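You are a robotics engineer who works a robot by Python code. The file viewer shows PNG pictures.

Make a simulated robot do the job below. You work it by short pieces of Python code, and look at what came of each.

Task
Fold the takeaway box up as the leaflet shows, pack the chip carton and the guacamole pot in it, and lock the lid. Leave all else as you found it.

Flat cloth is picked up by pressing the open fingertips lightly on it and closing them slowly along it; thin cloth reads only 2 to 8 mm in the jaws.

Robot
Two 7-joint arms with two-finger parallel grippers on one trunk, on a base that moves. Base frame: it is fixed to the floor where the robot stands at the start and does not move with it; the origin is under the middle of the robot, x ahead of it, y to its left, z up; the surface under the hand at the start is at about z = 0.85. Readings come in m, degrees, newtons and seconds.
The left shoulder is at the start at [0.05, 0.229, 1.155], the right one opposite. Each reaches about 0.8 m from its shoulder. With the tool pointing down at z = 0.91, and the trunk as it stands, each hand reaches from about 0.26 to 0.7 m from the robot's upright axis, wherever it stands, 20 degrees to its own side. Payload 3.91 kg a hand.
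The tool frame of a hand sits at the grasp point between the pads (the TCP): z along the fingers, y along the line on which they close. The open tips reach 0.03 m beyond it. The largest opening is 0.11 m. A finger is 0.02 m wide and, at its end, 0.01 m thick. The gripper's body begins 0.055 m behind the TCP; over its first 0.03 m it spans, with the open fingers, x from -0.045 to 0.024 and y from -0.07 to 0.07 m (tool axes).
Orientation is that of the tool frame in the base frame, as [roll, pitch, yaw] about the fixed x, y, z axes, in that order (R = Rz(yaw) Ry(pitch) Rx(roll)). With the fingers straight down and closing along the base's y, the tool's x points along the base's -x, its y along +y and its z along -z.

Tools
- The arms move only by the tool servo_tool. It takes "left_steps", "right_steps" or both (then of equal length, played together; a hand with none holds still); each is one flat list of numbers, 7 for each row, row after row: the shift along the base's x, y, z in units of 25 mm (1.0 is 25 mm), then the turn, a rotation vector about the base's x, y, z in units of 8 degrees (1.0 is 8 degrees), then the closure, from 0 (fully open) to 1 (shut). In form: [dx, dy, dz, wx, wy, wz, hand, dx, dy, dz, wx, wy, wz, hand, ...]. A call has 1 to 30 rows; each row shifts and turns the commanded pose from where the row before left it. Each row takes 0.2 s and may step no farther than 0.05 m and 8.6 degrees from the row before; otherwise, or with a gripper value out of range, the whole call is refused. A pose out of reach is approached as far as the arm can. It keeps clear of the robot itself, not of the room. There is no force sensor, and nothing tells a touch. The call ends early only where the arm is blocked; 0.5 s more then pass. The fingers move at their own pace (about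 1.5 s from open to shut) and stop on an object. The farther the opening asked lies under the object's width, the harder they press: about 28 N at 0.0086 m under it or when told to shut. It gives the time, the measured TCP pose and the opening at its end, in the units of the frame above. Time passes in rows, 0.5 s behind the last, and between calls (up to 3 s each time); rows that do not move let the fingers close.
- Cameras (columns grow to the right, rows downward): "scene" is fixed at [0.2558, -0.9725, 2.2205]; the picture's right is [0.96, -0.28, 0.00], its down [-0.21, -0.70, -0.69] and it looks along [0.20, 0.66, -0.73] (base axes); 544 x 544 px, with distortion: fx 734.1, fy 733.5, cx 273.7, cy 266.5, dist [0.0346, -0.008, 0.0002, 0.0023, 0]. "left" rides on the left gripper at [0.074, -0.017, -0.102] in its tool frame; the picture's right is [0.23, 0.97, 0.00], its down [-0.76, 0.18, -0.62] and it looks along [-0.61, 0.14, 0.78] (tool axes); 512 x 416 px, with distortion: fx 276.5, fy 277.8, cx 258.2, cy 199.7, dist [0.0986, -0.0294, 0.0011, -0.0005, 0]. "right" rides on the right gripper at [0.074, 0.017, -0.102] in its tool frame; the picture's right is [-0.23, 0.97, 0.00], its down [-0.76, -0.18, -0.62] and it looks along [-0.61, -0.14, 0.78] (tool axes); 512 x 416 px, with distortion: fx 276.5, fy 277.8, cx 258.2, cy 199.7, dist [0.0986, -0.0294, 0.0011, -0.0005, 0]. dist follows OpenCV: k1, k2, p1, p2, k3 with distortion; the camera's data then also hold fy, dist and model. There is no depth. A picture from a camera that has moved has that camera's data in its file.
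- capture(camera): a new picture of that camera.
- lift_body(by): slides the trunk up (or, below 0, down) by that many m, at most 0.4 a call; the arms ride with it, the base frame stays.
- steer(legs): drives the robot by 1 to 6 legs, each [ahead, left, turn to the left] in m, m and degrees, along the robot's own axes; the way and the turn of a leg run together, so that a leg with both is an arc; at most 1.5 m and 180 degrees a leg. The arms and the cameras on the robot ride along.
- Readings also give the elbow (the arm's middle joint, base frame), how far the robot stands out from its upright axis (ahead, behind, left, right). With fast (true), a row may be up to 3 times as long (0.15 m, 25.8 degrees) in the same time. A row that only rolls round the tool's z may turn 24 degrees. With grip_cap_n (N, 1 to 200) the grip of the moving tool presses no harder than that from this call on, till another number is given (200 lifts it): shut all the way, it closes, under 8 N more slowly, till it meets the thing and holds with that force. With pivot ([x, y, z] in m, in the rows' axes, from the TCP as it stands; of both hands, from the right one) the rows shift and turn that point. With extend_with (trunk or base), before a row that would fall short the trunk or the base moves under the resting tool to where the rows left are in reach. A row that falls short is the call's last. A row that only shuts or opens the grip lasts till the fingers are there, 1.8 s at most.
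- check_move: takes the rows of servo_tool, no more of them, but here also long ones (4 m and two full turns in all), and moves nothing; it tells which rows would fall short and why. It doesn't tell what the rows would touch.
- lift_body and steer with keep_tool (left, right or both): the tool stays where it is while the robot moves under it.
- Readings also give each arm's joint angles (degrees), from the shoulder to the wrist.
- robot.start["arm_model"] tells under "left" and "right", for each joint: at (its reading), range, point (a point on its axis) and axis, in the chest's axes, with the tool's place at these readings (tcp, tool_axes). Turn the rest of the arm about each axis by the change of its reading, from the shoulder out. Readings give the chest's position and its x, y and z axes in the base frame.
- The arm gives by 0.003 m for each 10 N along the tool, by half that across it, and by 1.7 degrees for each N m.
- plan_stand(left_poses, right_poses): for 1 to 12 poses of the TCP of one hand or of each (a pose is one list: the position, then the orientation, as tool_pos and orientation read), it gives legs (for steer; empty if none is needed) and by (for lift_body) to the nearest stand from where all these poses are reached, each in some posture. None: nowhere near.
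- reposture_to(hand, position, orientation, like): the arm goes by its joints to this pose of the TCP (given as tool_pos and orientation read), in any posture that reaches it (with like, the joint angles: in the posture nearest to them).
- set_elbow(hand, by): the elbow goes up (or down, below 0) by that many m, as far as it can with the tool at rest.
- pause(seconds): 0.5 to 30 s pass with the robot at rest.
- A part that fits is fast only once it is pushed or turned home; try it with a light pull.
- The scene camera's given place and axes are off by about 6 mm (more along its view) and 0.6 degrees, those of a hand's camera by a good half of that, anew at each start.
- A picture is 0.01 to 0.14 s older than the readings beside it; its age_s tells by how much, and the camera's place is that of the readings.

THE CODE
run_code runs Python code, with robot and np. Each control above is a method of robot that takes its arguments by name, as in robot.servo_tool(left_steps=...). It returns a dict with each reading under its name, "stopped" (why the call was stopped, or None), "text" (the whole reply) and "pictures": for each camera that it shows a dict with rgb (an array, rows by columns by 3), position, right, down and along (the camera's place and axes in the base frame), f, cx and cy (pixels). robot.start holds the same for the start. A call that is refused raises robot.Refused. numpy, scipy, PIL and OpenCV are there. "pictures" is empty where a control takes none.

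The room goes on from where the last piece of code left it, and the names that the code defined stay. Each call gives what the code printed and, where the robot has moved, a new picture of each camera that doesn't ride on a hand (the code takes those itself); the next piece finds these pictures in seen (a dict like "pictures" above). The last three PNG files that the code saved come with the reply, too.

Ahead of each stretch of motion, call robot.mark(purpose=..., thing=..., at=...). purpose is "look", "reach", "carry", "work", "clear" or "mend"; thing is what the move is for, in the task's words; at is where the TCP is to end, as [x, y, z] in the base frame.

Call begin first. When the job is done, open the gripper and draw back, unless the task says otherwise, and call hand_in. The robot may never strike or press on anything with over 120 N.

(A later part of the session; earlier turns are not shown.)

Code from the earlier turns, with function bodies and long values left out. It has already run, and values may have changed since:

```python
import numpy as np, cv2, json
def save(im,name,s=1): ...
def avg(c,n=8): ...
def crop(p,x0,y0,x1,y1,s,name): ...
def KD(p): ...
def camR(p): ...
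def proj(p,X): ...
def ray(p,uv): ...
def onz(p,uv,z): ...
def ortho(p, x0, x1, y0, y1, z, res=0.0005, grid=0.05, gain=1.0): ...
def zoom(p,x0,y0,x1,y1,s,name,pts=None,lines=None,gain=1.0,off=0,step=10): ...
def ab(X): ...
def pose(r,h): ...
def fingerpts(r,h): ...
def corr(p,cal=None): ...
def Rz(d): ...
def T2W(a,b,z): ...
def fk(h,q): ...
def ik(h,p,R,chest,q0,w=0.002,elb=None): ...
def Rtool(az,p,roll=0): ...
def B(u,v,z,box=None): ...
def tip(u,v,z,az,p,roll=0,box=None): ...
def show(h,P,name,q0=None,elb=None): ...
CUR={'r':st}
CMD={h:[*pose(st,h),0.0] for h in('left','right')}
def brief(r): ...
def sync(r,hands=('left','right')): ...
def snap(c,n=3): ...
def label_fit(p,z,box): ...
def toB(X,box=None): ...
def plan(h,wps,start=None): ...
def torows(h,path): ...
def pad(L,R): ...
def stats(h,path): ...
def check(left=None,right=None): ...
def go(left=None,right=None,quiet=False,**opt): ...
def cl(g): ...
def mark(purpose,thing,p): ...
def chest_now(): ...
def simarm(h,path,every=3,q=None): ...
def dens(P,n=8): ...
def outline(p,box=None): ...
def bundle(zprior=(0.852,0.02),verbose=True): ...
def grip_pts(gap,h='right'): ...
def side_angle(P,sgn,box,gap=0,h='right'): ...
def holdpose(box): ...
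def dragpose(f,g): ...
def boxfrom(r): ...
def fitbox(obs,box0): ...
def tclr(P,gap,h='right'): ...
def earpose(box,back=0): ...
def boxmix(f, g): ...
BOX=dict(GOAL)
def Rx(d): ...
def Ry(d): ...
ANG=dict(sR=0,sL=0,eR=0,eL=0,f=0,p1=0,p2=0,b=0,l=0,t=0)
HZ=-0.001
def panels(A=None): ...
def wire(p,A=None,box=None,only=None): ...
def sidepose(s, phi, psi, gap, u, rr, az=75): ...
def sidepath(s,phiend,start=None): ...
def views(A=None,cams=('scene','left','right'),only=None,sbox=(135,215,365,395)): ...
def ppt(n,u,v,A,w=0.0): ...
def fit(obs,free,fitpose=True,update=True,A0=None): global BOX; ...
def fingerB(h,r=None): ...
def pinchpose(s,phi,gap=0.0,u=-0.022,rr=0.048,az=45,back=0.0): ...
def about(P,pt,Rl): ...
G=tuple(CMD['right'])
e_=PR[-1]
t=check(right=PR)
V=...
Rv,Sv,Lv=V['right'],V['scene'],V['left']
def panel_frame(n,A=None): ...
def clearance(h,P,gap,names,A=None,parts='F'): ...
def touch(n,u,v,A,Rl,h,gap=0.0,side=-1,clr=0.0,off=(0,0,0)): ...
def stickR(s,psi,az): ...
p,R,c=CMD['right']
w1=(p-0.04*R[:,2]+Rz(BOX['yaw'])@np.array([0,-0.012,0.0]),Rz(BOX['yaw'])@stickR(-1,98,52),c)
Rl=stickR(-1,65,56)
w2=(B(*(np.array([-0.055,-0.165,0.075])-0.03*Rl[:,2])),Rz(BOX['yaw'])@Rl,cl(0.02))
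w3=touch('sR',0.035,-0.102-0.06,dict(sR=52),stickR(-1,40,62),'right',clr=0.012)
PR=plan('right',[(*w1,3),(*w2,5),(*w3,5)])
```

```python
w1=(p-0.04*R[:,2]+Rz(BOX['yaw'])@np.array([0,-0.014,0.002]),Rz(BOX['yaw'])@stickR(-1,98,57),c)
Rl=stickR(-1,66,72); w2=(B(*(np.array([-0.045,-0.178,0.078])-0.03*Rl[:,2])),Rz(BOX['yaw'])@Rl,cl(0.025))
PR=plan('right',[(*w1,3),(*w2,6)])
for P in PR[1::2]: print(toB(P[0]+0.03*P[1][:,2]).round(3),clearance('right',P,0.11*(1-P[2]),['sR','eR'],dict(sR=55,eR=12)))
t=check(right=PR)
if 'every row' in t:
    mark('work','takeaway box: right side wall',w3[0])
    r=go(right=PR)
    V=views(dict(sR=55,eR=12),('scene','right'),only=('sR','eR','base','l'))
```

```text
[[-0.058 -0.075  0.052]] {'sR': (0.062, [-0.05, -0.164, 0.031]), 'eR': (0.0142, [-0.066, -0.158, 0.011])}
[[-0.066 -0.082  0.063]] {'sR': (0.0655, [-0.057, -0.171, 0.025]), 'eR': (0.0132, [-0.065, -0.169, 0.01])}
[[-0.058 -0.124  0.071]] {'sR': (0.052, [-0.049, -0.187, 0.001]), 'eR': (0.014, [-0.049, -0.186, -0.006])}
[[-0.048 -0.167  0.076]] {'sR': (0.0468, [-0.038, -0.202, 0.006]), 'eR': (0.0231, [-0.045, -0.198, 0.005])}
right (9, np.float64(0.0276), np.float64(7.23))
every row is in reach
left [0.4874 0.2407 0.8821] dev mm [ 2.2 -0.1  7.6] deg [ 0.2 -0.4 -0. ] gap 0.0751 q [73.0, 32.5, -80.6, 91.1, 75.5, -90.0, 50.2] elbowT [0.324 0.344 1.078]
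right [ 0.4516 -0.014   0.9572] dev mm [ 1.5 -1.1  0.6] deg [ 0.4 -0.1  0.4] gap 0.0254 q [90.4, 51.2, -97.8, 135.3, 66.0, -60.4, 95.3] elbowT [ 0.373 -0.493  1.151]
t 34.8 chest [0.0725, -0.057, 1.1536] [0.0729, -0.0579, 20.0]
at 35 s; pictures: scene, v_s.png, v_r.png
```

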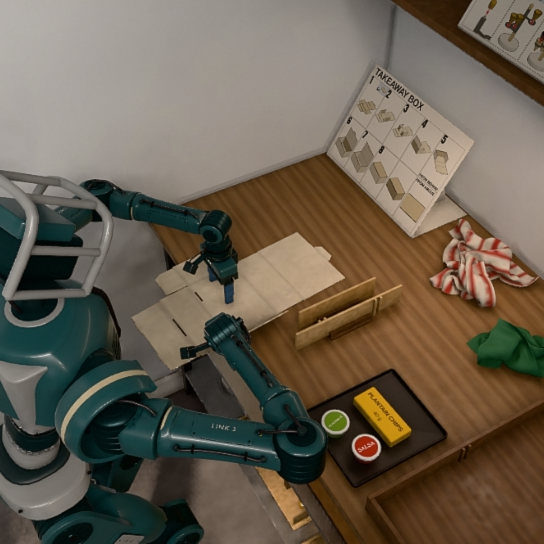

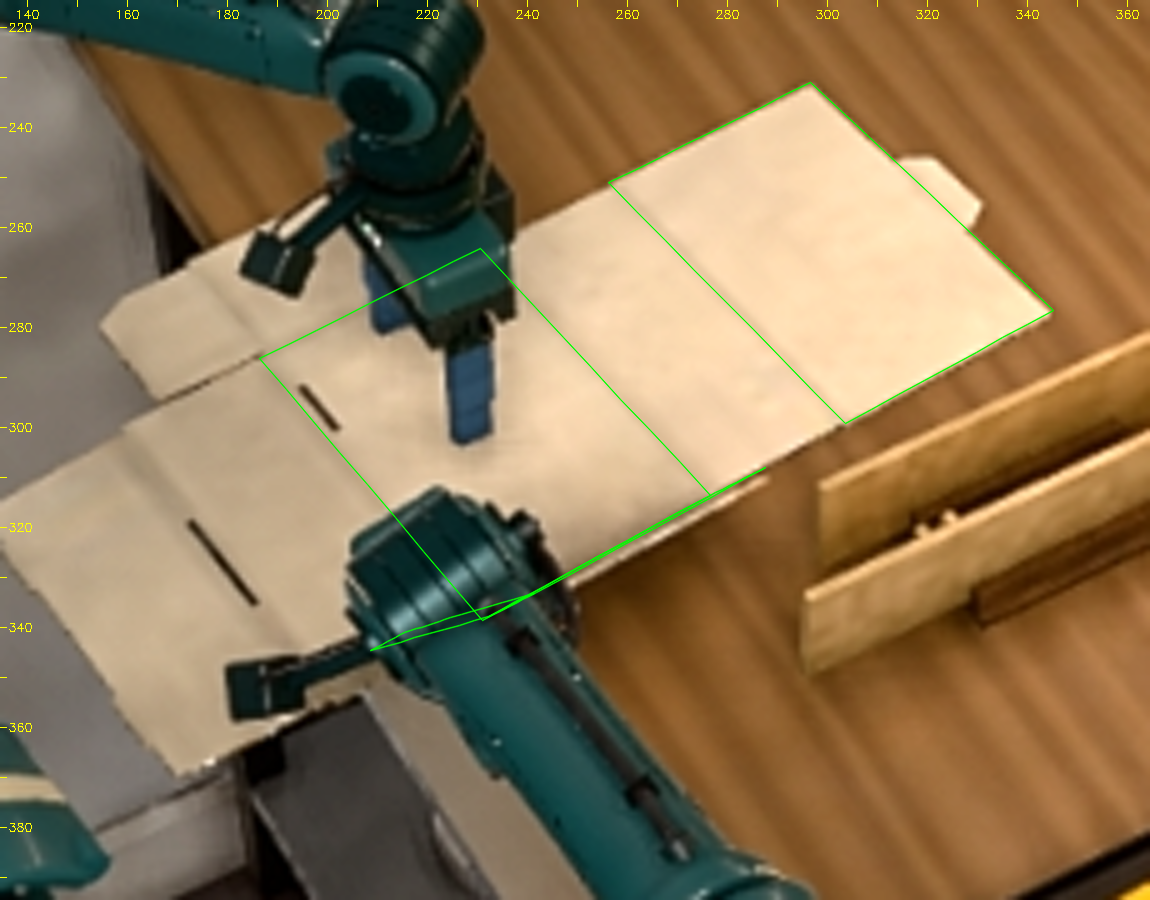

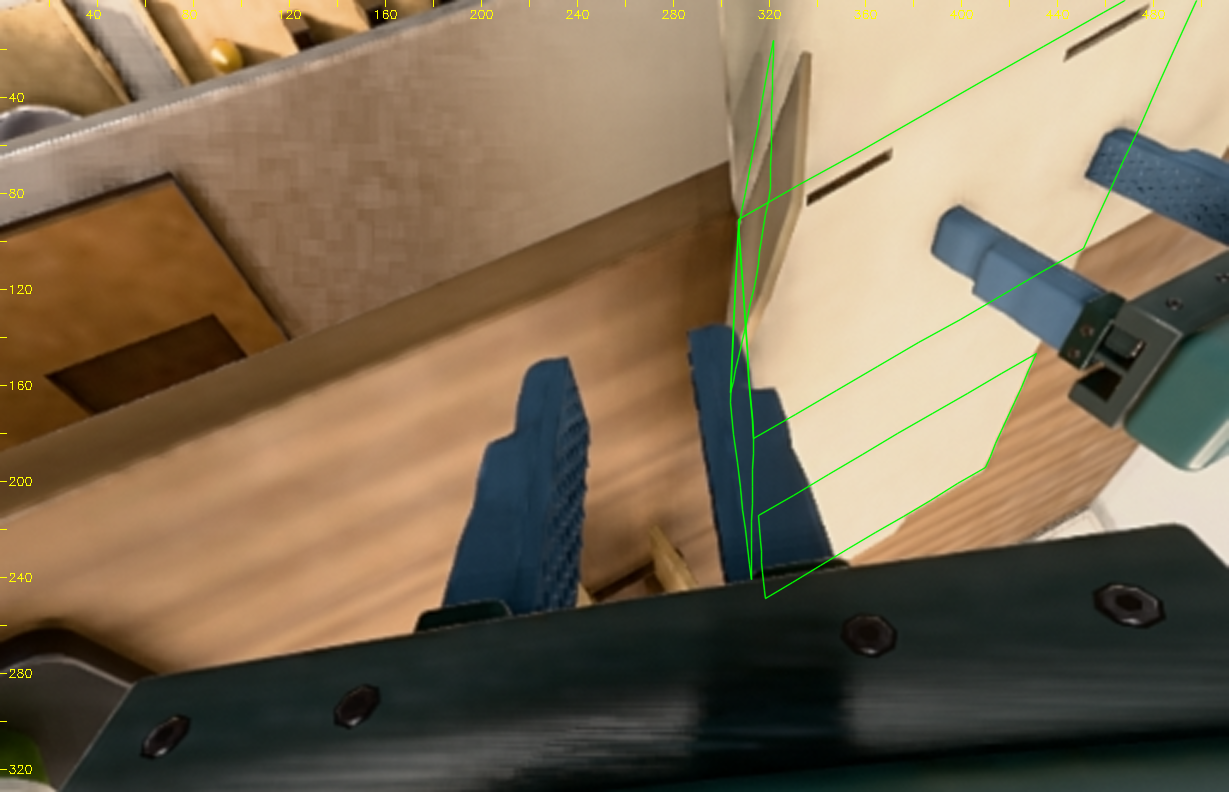

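```python
Rv,Sv=V['right'],V['scene']
zoom(Rv,280,0,400,160,7,'a.png'); zoom(Sv,240,290,310,345,14,'b.png',gain=1.5)
fit([(Rv,'eR',-.057,-.104,0,(335.2,21.5)),(Rv,'eR',-.057,-.166,0,(332,84)),(Rv,'eR',-.038,-.177,0,(318.5,121)),(Sv,'sR',.131,-.181,0,(288.3,310.3))],['sR','eR'],fitpose=False,A0=dict(sR=52,eR=22))
zoom(Rv,280,0,400,160,7,'c.png',lines=wire(Rv,only=('sR','eR')))
```

```text
resid [ 0.8 -0.9 -0.2 -0.7 -0.3  0.5  0.3 -0.6]
box T [0.4714 0.0797 0.8525] yaw 5.5 {'sR': 51.7, 'eR': 21.7}
at 35 s; pictures: a.png, b.png, c.png
```

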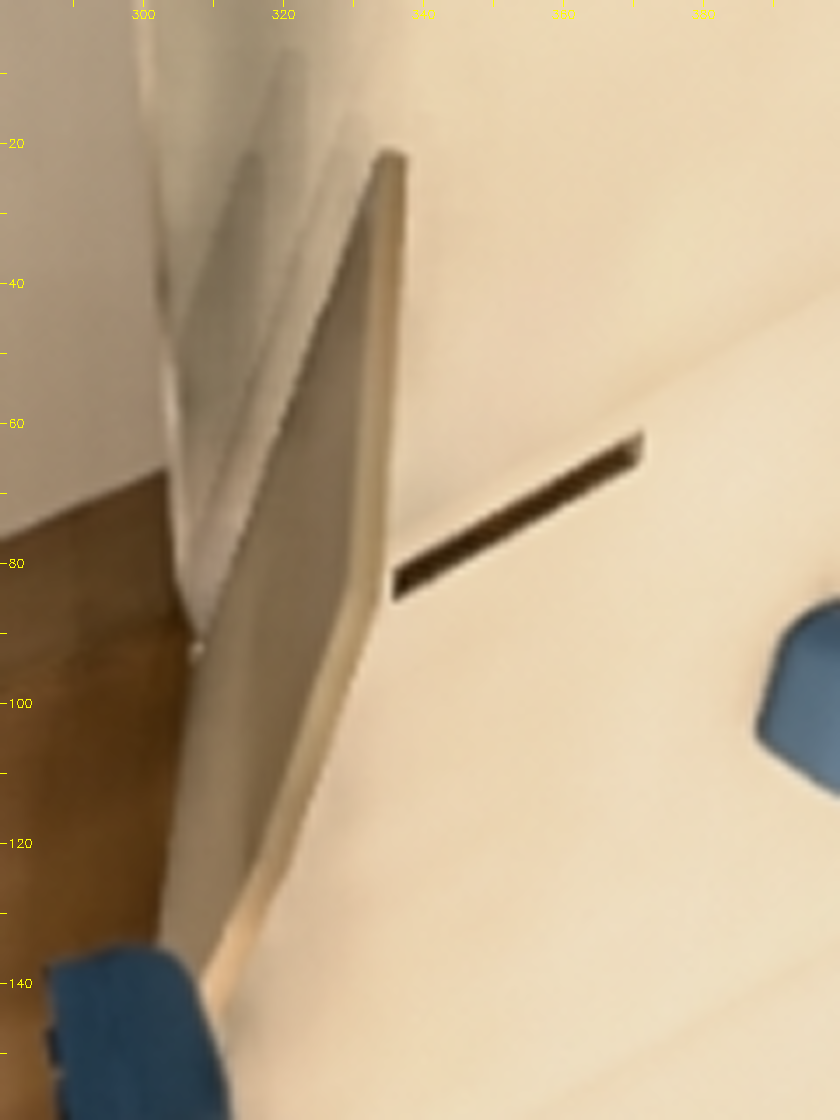

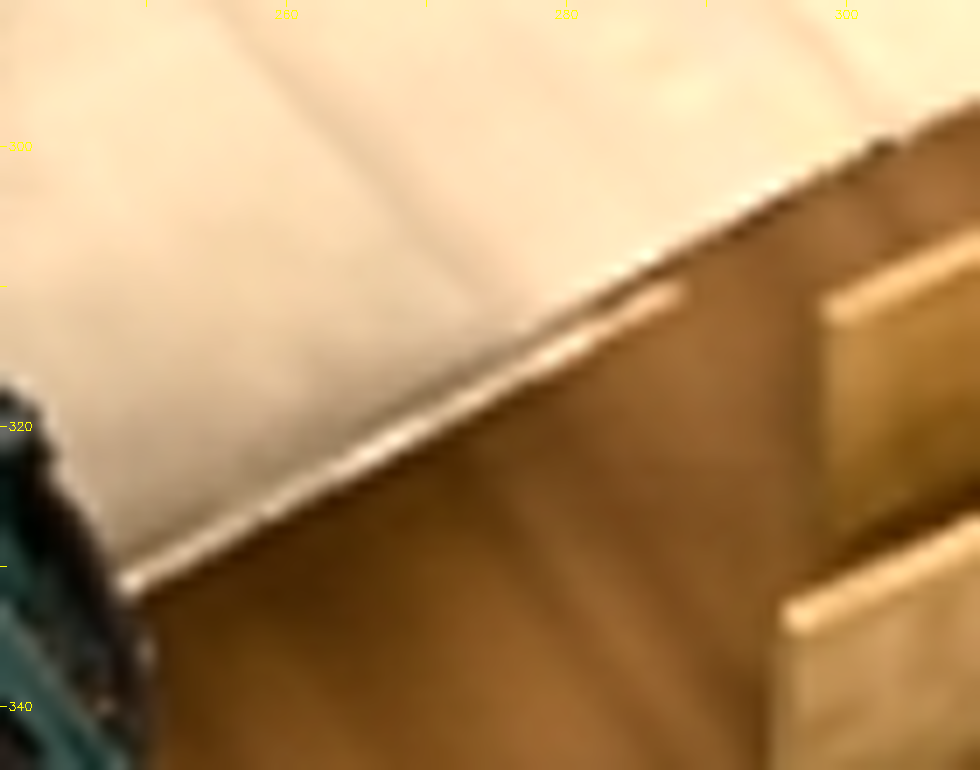

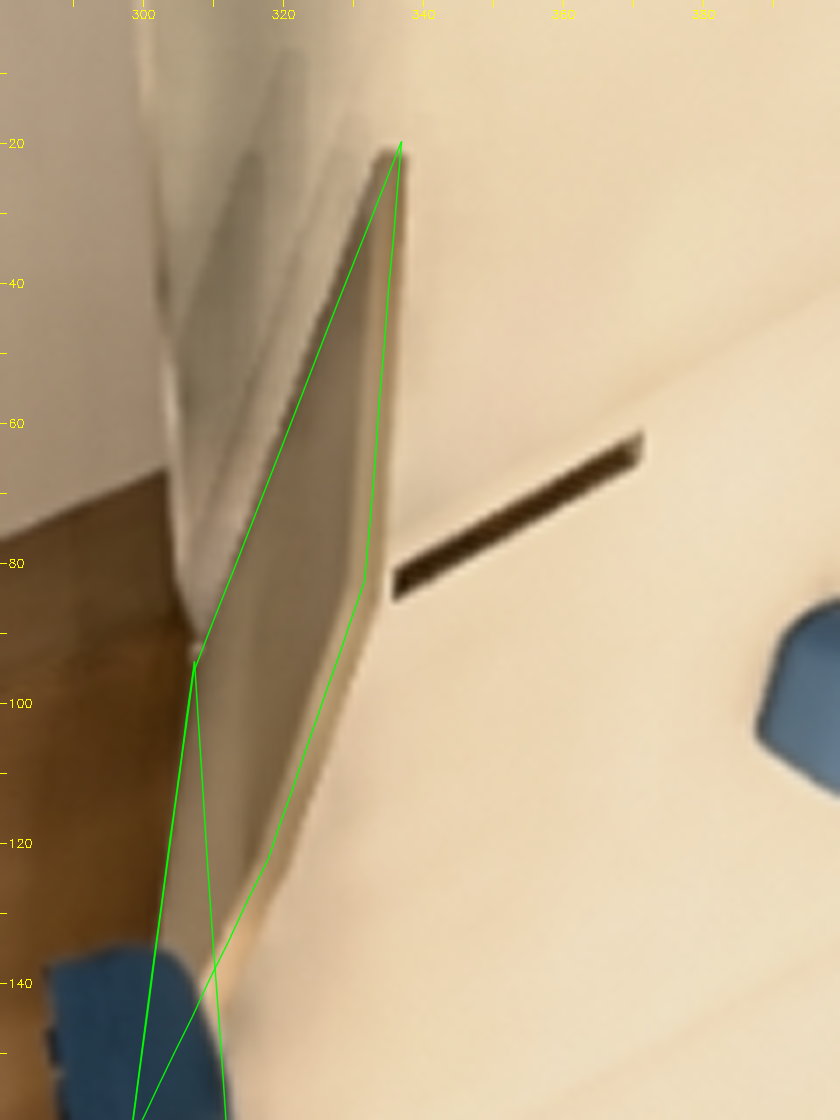

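```python
print(fingerB('left').round(3))
def spush(s,phi,clr=0.0,u=0.055,rr=0.061):
    psi=np.interp(phi,[50,110,165],[40,42,52])
    return touch('sR' if s<0 else 'sL',u,s*(0.102+rr),{'sR' if s<0 else 'sL':phi},stickR(s,psi,70),'right' if s<0 else 'left',clr=clr)
Rl=stickR(-1,50,72); wm=(B(*(np.array([0.005,-0.188,0.052])-0.03*Rl[:,2])),Rz(BOX['yaw'])@Rl,1.0)
PR=plan('right',[(*wm,3),(*spush(-1,52,0.006),4),(*spush(-1,72),2),(*spush(-1,92),2),(*spush(-1,112),2)])
for P in PR[:8]: print(toB(P[0]+0.03*P[1][:,2]).round(3),clearance('right',P,0.11*(1-P[2]),['sR','eR']),tclr(P,0))
check(right=PR+[spush(-1,a) for a in range(120,166,8)]); simarm('right',PR+[spush(-1,a) for a in range(120,166,8)])
```

```text
[[ 0.068  0.001 -0.   ]
 [ 0.067 -0.009 -0.   ]
 [ 0.048  0.003 -0.001]
 [ 0.047 -0.007 -0.001]
 [ 0.076  0.075 -0.   ]
 [ 0.077  0.085 -0.   ]
 [ 0.056  0.077 -0.   ]
 [ 0.057  0.087 -0.   ]]
[[-0.031 -0.181  0.07 ]] {'sR': (0.0355, [-0.021, -0.207, 0.001]), 'eR': (0.0289, [-0.037, -0.201, -0.016])} [0.0698, 0.1149]
[[-0.011 -0.185  0.06 ]] {'sR': (0.0271, [-0.002, -0.203, -0.015]), 'eR': (0.0301, [-0.005, -0.2, -0.019])} [0.0545, 0.0889]
[[ 0.005 -0.188  0.052]] {'sR': (0.0292, [0.0, -0.196, -0.025]), 'eR': (0.0313, [0.005, -0.194, -0.026])} [0.0455, 0.0682]
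[[ 0.019 -0.186  0.047]] {'sR': (0.0279, [0.009, -0.189, -0.027]), 'eR': (0.0299, [0.019, -0.189, -0.022])} [0.0397, 0.0537]
[[ 0.034 -0.177  0.042]] {'sR': (0.0226, [0.025, -0.18, -0.023]), 'eR': (0.0315, [0.031, -0.182, -0.013])} [0.0344, 0.0422]
[[ 0.047 -0.165  0.038]] {'sR': (0.0152, [0.038, -0.17, -0.015]), 'eR': (0.0351, [0.033, -0.195, -0.004])} [0.0305, 0.0342]
[[ 0.055 -0.153  0.037]] {'sR': (0.0068, [0.046, -0.162, -0.007]), 'eR': (0.0355, [0.036, -0.189, 0.007])} [0.0291, 0.0311]
[[ 0.056 -0.142  0.044]] {'sR': (0.0, [0.044, -0.167, -0.0]), 'eR': (0.035, [0.034, -0.188, 0.012])} [0.0364, 0.0389]
right (19, np.float64(0.0239), np.float64(6.36))
every row is in reach
2 [ 82.  59. -99. 124.  71. -36.  79.] err 0.000 0.0 elb [ 0.34  -0.525  1.125] wr [ 0.44  -0.247  1.065]
5 [ 77.  54. -99. 114.  76. -24.  72.] err 0.000 0.0 elb [ 0.356 -0.507  1.105] wr [ 0.475 -0.242  1.026]
8 [ 77.  48. -96. 113.  70. -27.  81.] err 0.000 0.0 elb [ 0.375 -0.484  1.103] wr [ 0.479 -0.209  1.041]
11 [ 77.  42. -94. 112.  64. -32.  89.] err 0.000 0.0 elb [ 0.394 -0.456  1.098] wr [ 0.475 -0.171  1.05 ]
14 [ 77.  36. -94. 109.  59. -36.  94.] err 0.000 0.0 elb [ 0.409 -0.427  1.093] wr [ 0.472 -0.136  1.05 ]
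17 [ 77.  31. -95. 106.  56. -41.  96.] err 0.000 0.0 elb [ 0.42 -0.4   1.09] wr [ 0.469 -0.106  1.043]
18 [ 77.  29. -96. 105.  56. -42.  97.] err 0.000 0.0 elb [ 0.423 -0.392  1.088] wr [ 0.468 -0.098  1.04 ]
at 35 s; pictures: scene
```

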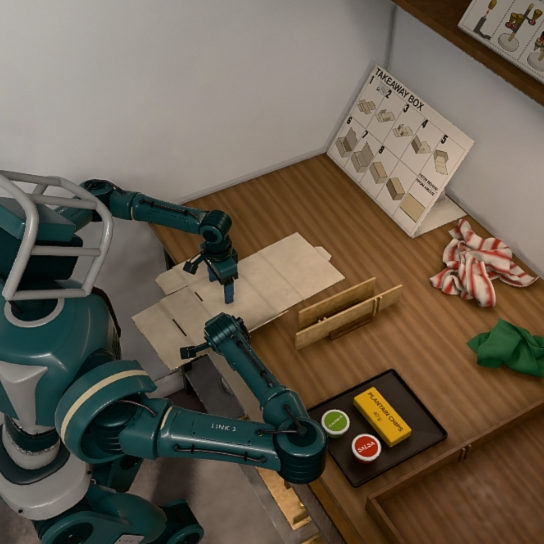

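```python
def dev(h,r=None):
    r=r or CUR['r']; return (Rz(BOX['yaw']).T@(pose(r,h)[0]-CMD[h][0])*1000).round(1)
mark('work','takeaway box: right side wall',spush(-1,155)[0])
r=go(right=PR); print(112,dev('right'),dev('left'))
for a in (121,130,139):
    r=go(right=[spush(-1,a)],quiet=True); d=dev('right'); print(a,d,dev('left'),r['time'])
    if np.linalg.norm(d)>3.2 or r['stopped']: break
V=views(dict(sR=a),('scene','right','left'),only=('sR','eR','base','l','f'))
```

```text
left [0.4874 0.2408 0.8822] dev mm [2.2 0.  7.7] deg [ 0.1 -0.4 -0. ] gap 0.0751 q [72.6, 32.5, -80.7, 90.9, 75.3, -89.6, 50.1] elbowT [0.321 0.345 1.077]
right [0.5174 0.0962 0.9288] dev mm [-0.3 -0.6 -1.1] deg [-0.1  0.   0.2] gap 0.0 q [76.5, 40.5, -93.9, 110.8, 62.4, -32.5, 89.9] elbowT [ 0.401 -0.445  1.096]
t 37.9 chest [0.0731, -0.057, 1.1569] [0.0729, -0.058, 20.0]
112 [-0.5 -0.5 -1.1] [ 2.1 -0.7  7.7]
121 [ 1.4 -0.3 -0.4] [ 2.1 -0.7  7.7] 38.5
130 [ 0.2 -0.6  0.5] [ 2.  -0.6  7.7] 39.1
139 [ 0.7 -2.   1.3] [ 2.1 -0.7  7.6] 39.7
at 40 s; pictures: scene, v_s.png, v_r.png, v_l.png
```

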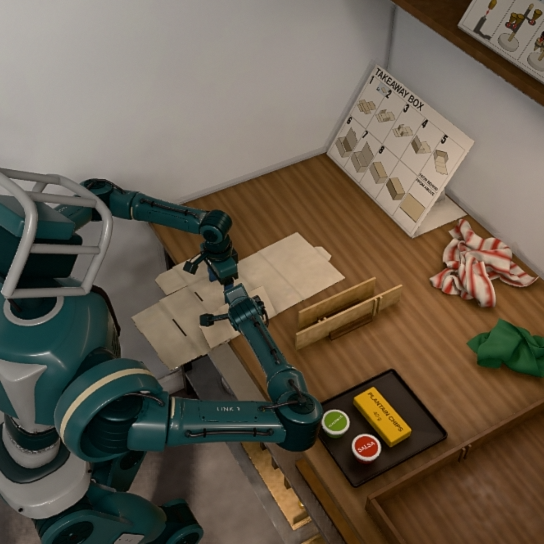

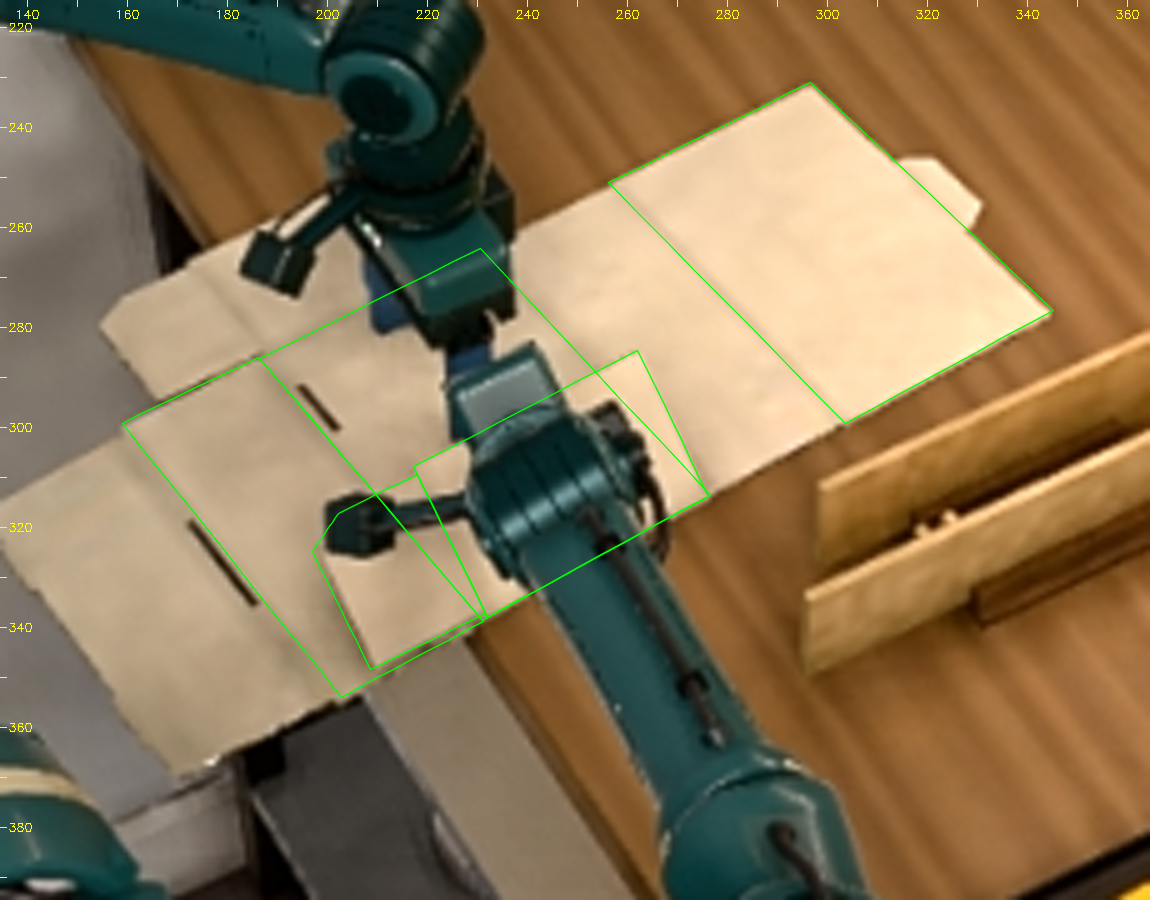

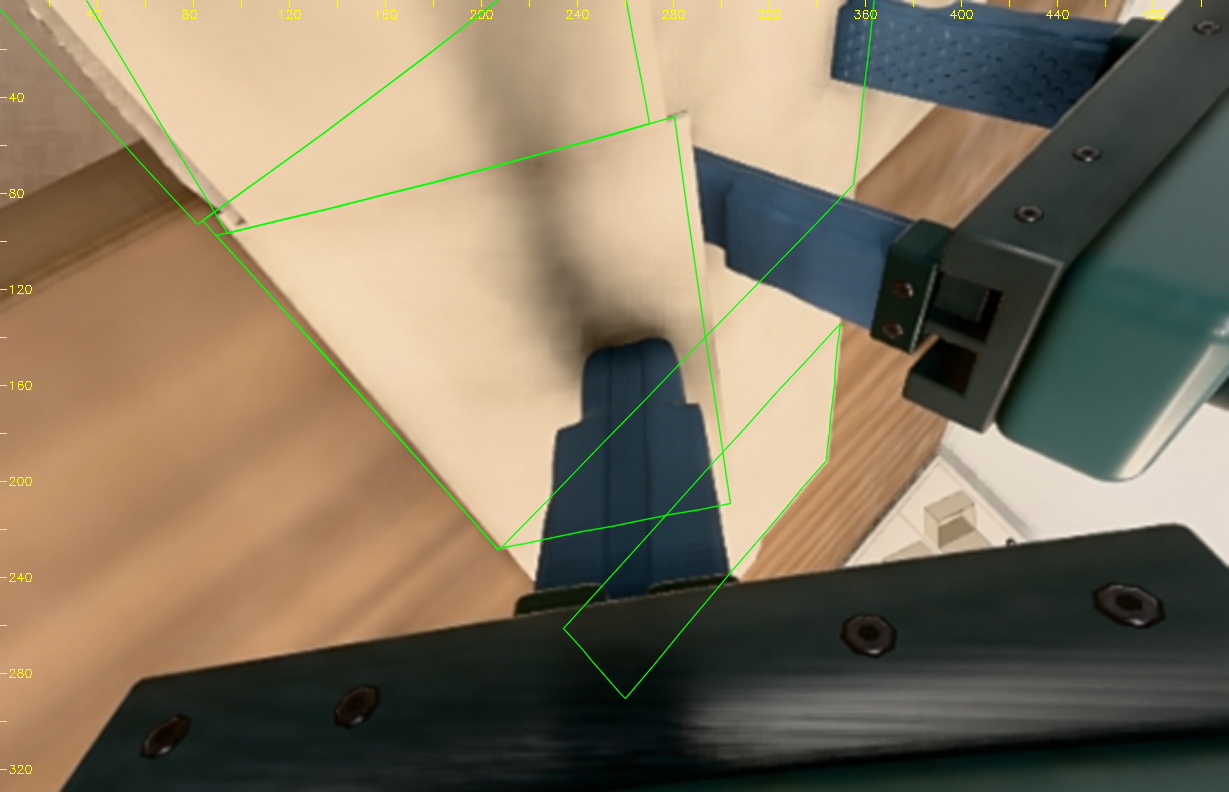

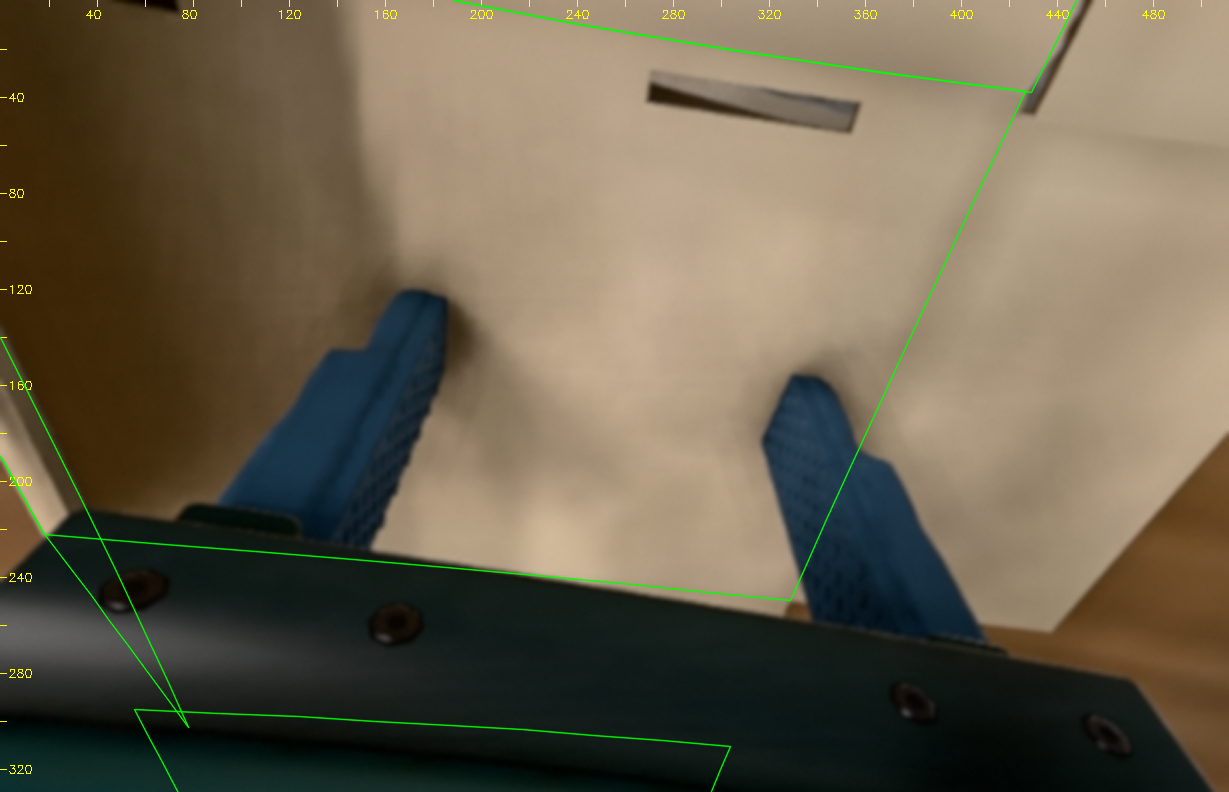

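```python
Rv,Sv,Lv=V['right'],V['scene'],V['left']
zoom(Rv,60,0,360,260,4,'a.png',gain=2.2,off=130)
zoom(Lv,0,0,160,260,4,'b.png',gain=2)
zoom(Sv,190,270,300,360,10,'c.png',gain=2.5,off=80)
print(fingerB('right').round(4))
```

```text
[[ 0.0652 -0.0635  0.0465]
 [ 0.0652 -0.0708  0.0398]
 [ 0.0464 -0.0588  0.0415]
 [ 0.0464 -0.0661  0.0347]
 [ 0.0652 -0.0635  0.0465]
 [ 0.0652 -0.0561  0.0533]
 [ 0.0464 -0.0588  0.0415]
 [ 0.0464 -0.0514  0.0482]]
at 40 s; pictures: a.png, b.png, c.png
```

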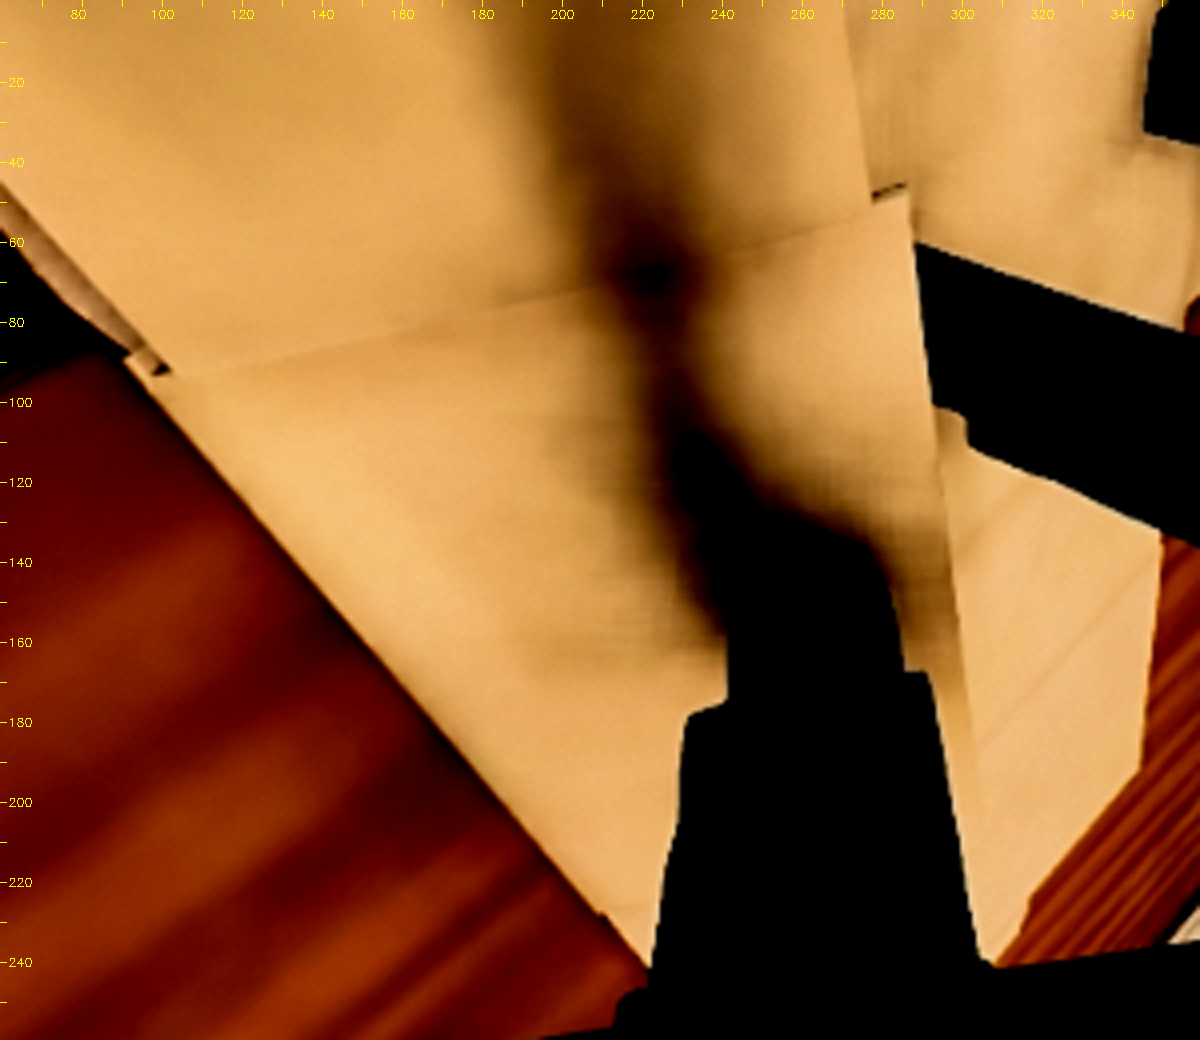

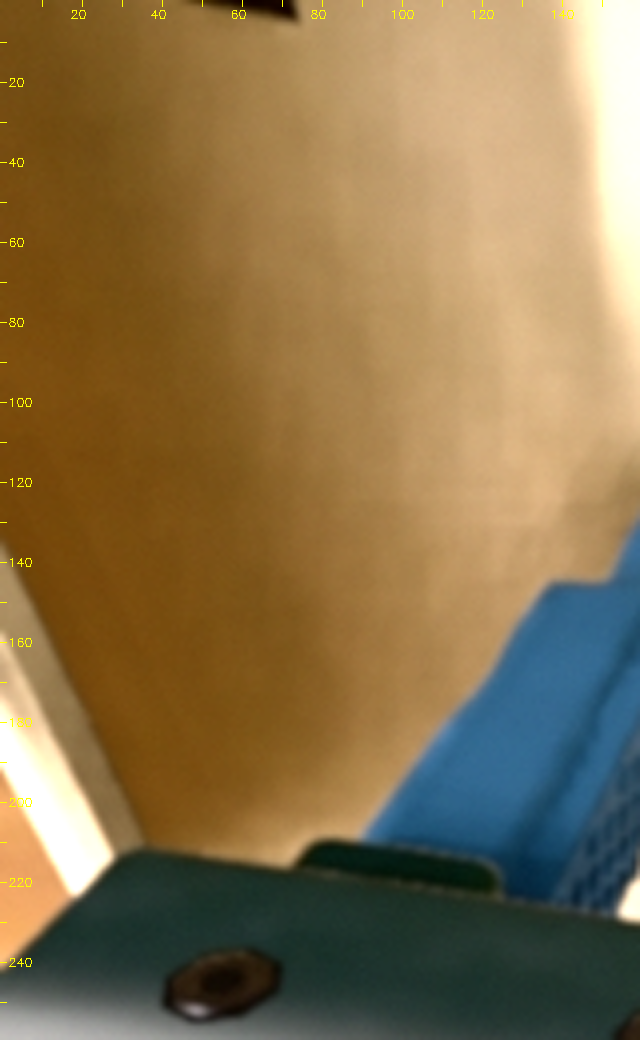

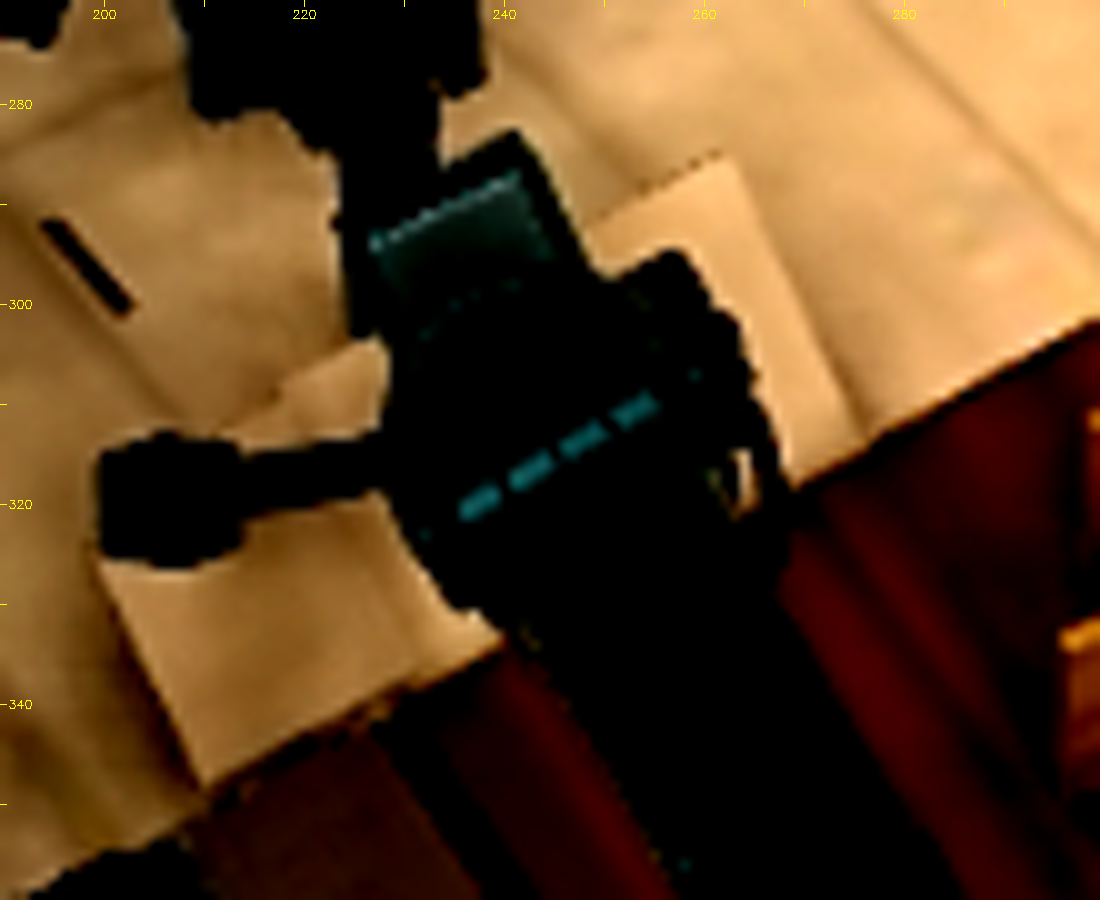

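```python
for a in (146,153,160):
    r=go(right=[spush(-1,a)],quiet=True); d=dev('right'); print(a,d,dev('left'),r['time'])
    if np.linalg.norm(d)>3.8 or r['stopped']: break
brief(r)
V=views(dict(sR=a),('scene','right'),only=('sR','eR','base','l','f'))
```

```text
146 [ 0.3 -2.2  1.8] [ 2.1 -0.7  7.6] 40.8
153 [-0.9 -3.3  2.6] [ 2.1 -0.7  7.6] 41.4
left [0.4874 0.2408 0.8821] dev mm [2.2 0.  7.6] deg [ 0.1 -0.3 -0. ] gap 0.0751 q [72.5, 32.4, -80.8, 90.6, 75.2, -89.6, 49.9] elbowT [0.321 0.345 1.077]
right [0.5057 0.1296 0.9092] dev mm [ 0.2 -3.5  2.6] deg [-0.1 -0.3 -0.2] gap 0.0 q [77.0, 30.9, -95.3, 106.6, 56.1, -41.1, 96.3] elbowT [ 0.42  -0.403  1.091]
t 41.4 chest [0.0719, -0.0573, 1.1565] [0.0729, -0.058, 20.0]
at 42 s; pictures: scene, v_s.png, v_r.png
```

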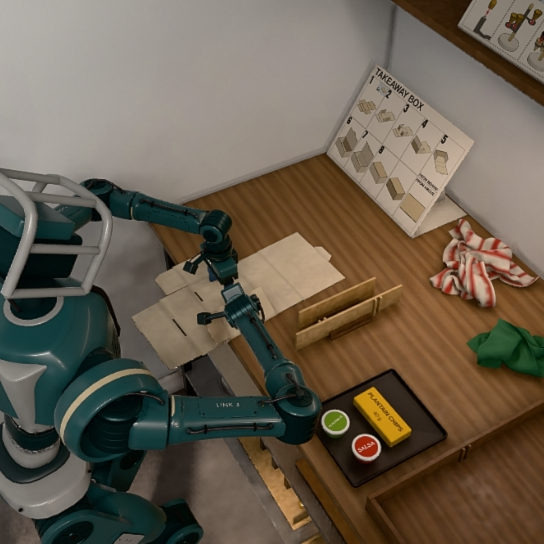

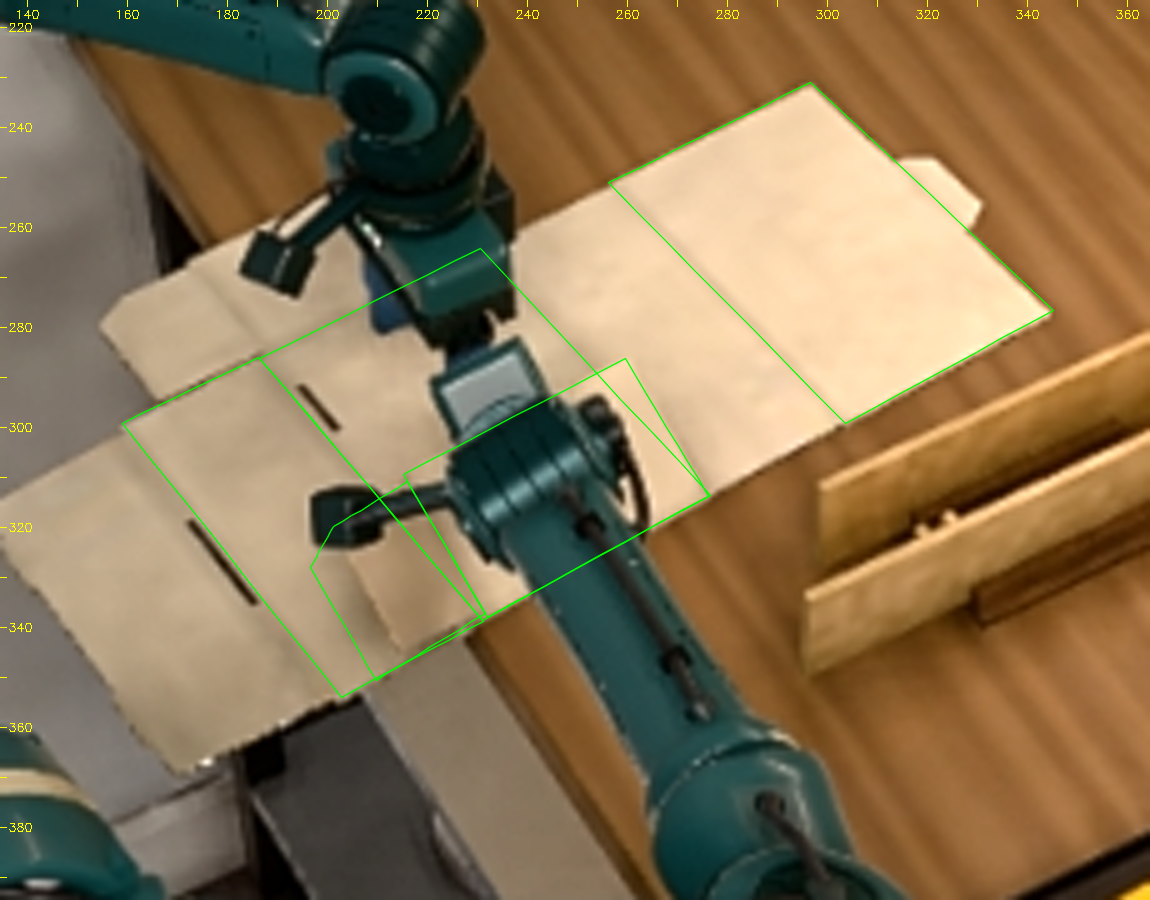

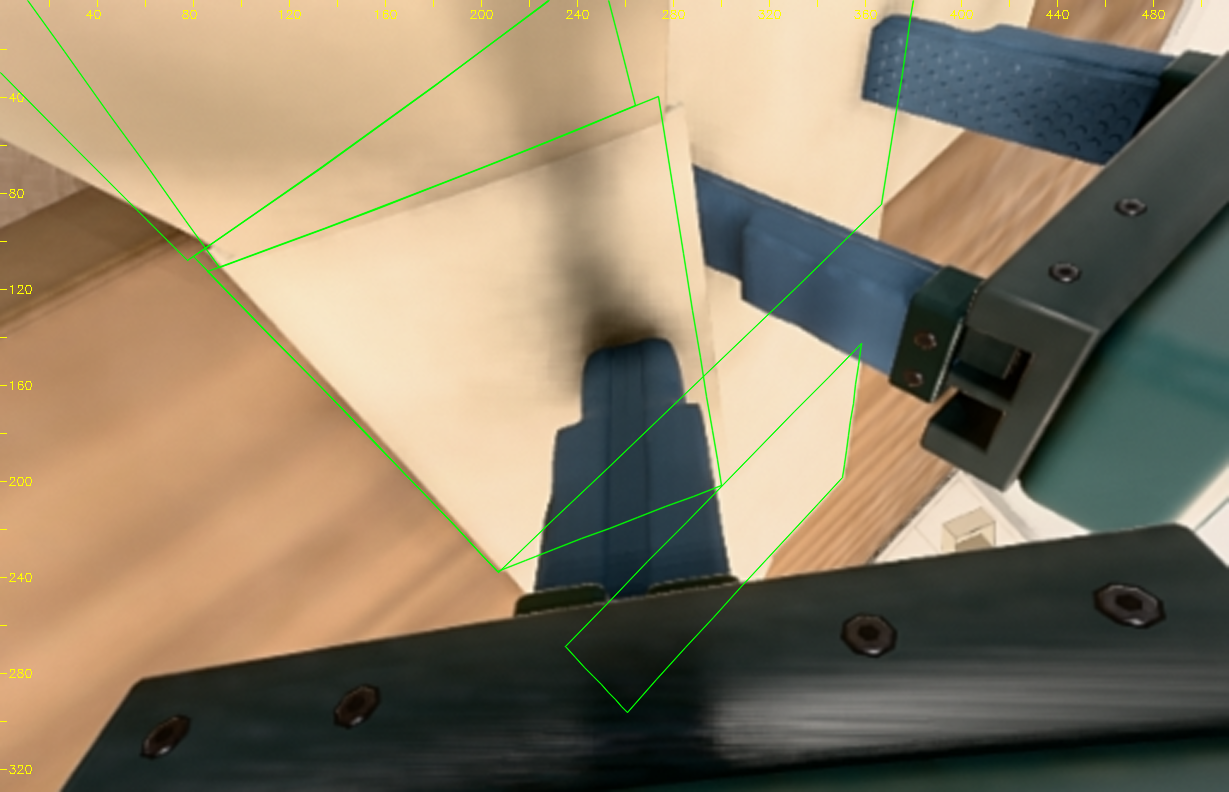

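```python
PR=plan('right',[(*spush(-1,125),2),(*spush(-1,95),2),(*spush(-1,66,0.004),3)])
r=go(right=PR)
V=views(dict(sR=72,eR=0),('scene','right'),only=('sR','eR','base','l','f'))
```

```text
left [0.4874 0.2409 0.8821] dev mm [2.2 0.1 7.6] deg [ 0.1 -0.3 -0. ] gap 0.0751 q [72.7, 32.4, -80.7, 90.8, 75.3, -89.8, 50.0] elbowT [0.322 0.34  1.076]
right [0.535  0.0443 0.9195] dev mm [-0.2 -0.4  0.1] deg [-0.  -0.1  0.3] gap 0.0 q [77.1, 50.1, -97.4, 112.5, 72.8, -25.2, 77.0] elbowT [ 0.374 -0.491  1.108]
t 44.1 chest [0.0727, -0.0552, 1.1545] [0.0729, -0.058, 20.0]
at 44 s; pictures: scene, v_s.png, v_r.png
```

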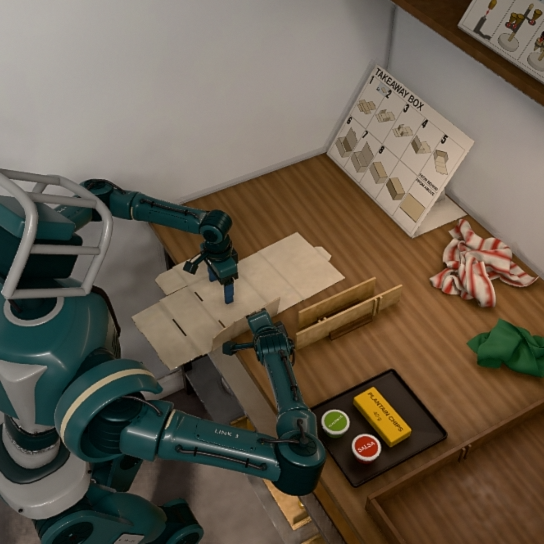

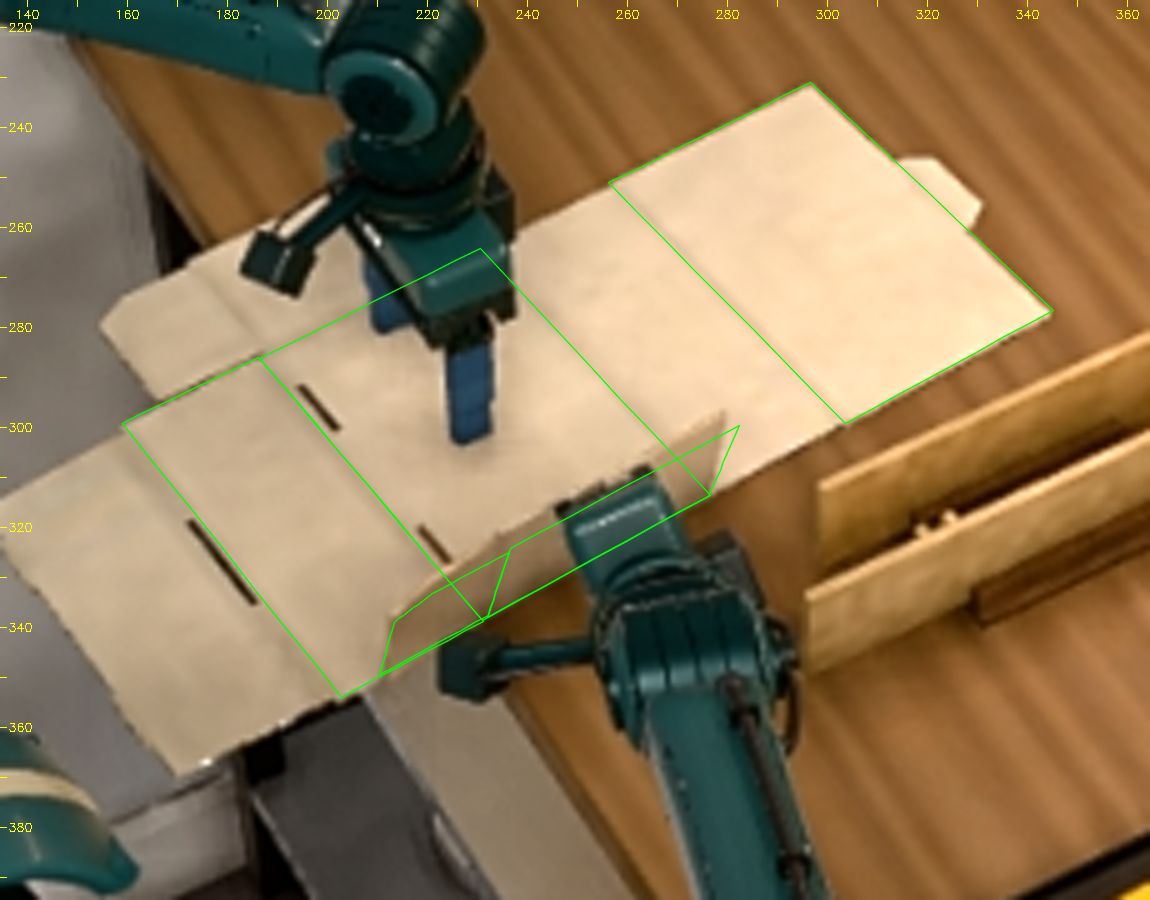

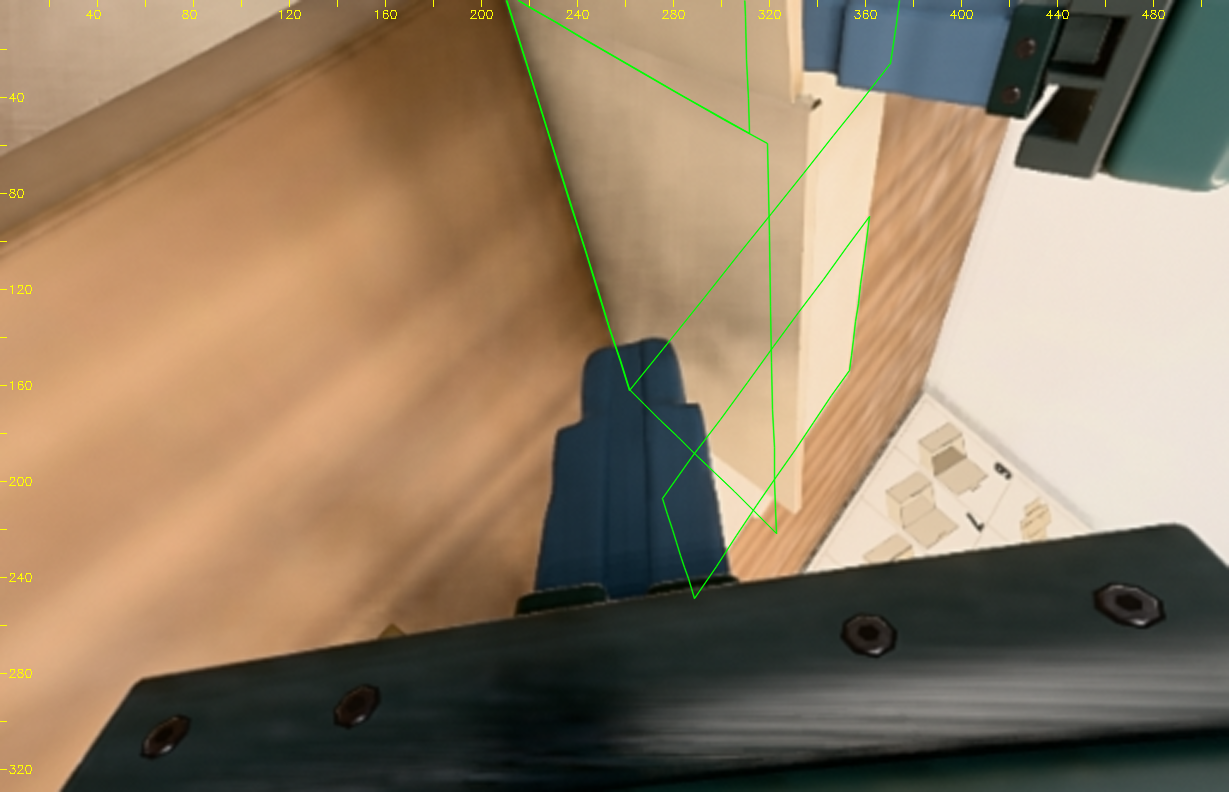

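```python
Rv,Sv=V['right'],V['scene']
fit([(Rv,'sR',.003,-.181,0,(339,42)),(Rv,'sR',.131,-.181,0,(331.5,213)),(Sv,'sR',.131,-.181,0,(279.3,296.5)),(Sv,'eR',-.057,-.166,0,(212.5,338))],['sR','eR'],fitpose=False,A0=dict(sR=80,eR=0))
zoom(Sv,120,240,310,380,7,'c.png',gain=1.8,off=40,lines=wire(Sv))
```

```text
resid [ 0.5  0.8  0.6  0.1  0.7 -0.2  0.2 -0.2]
box T [0.4714 0.0797 0.8525] yaw 5.5 {'sR': 79.2, 'eR': -4.8}
at 44 s; pictures: c.png
```

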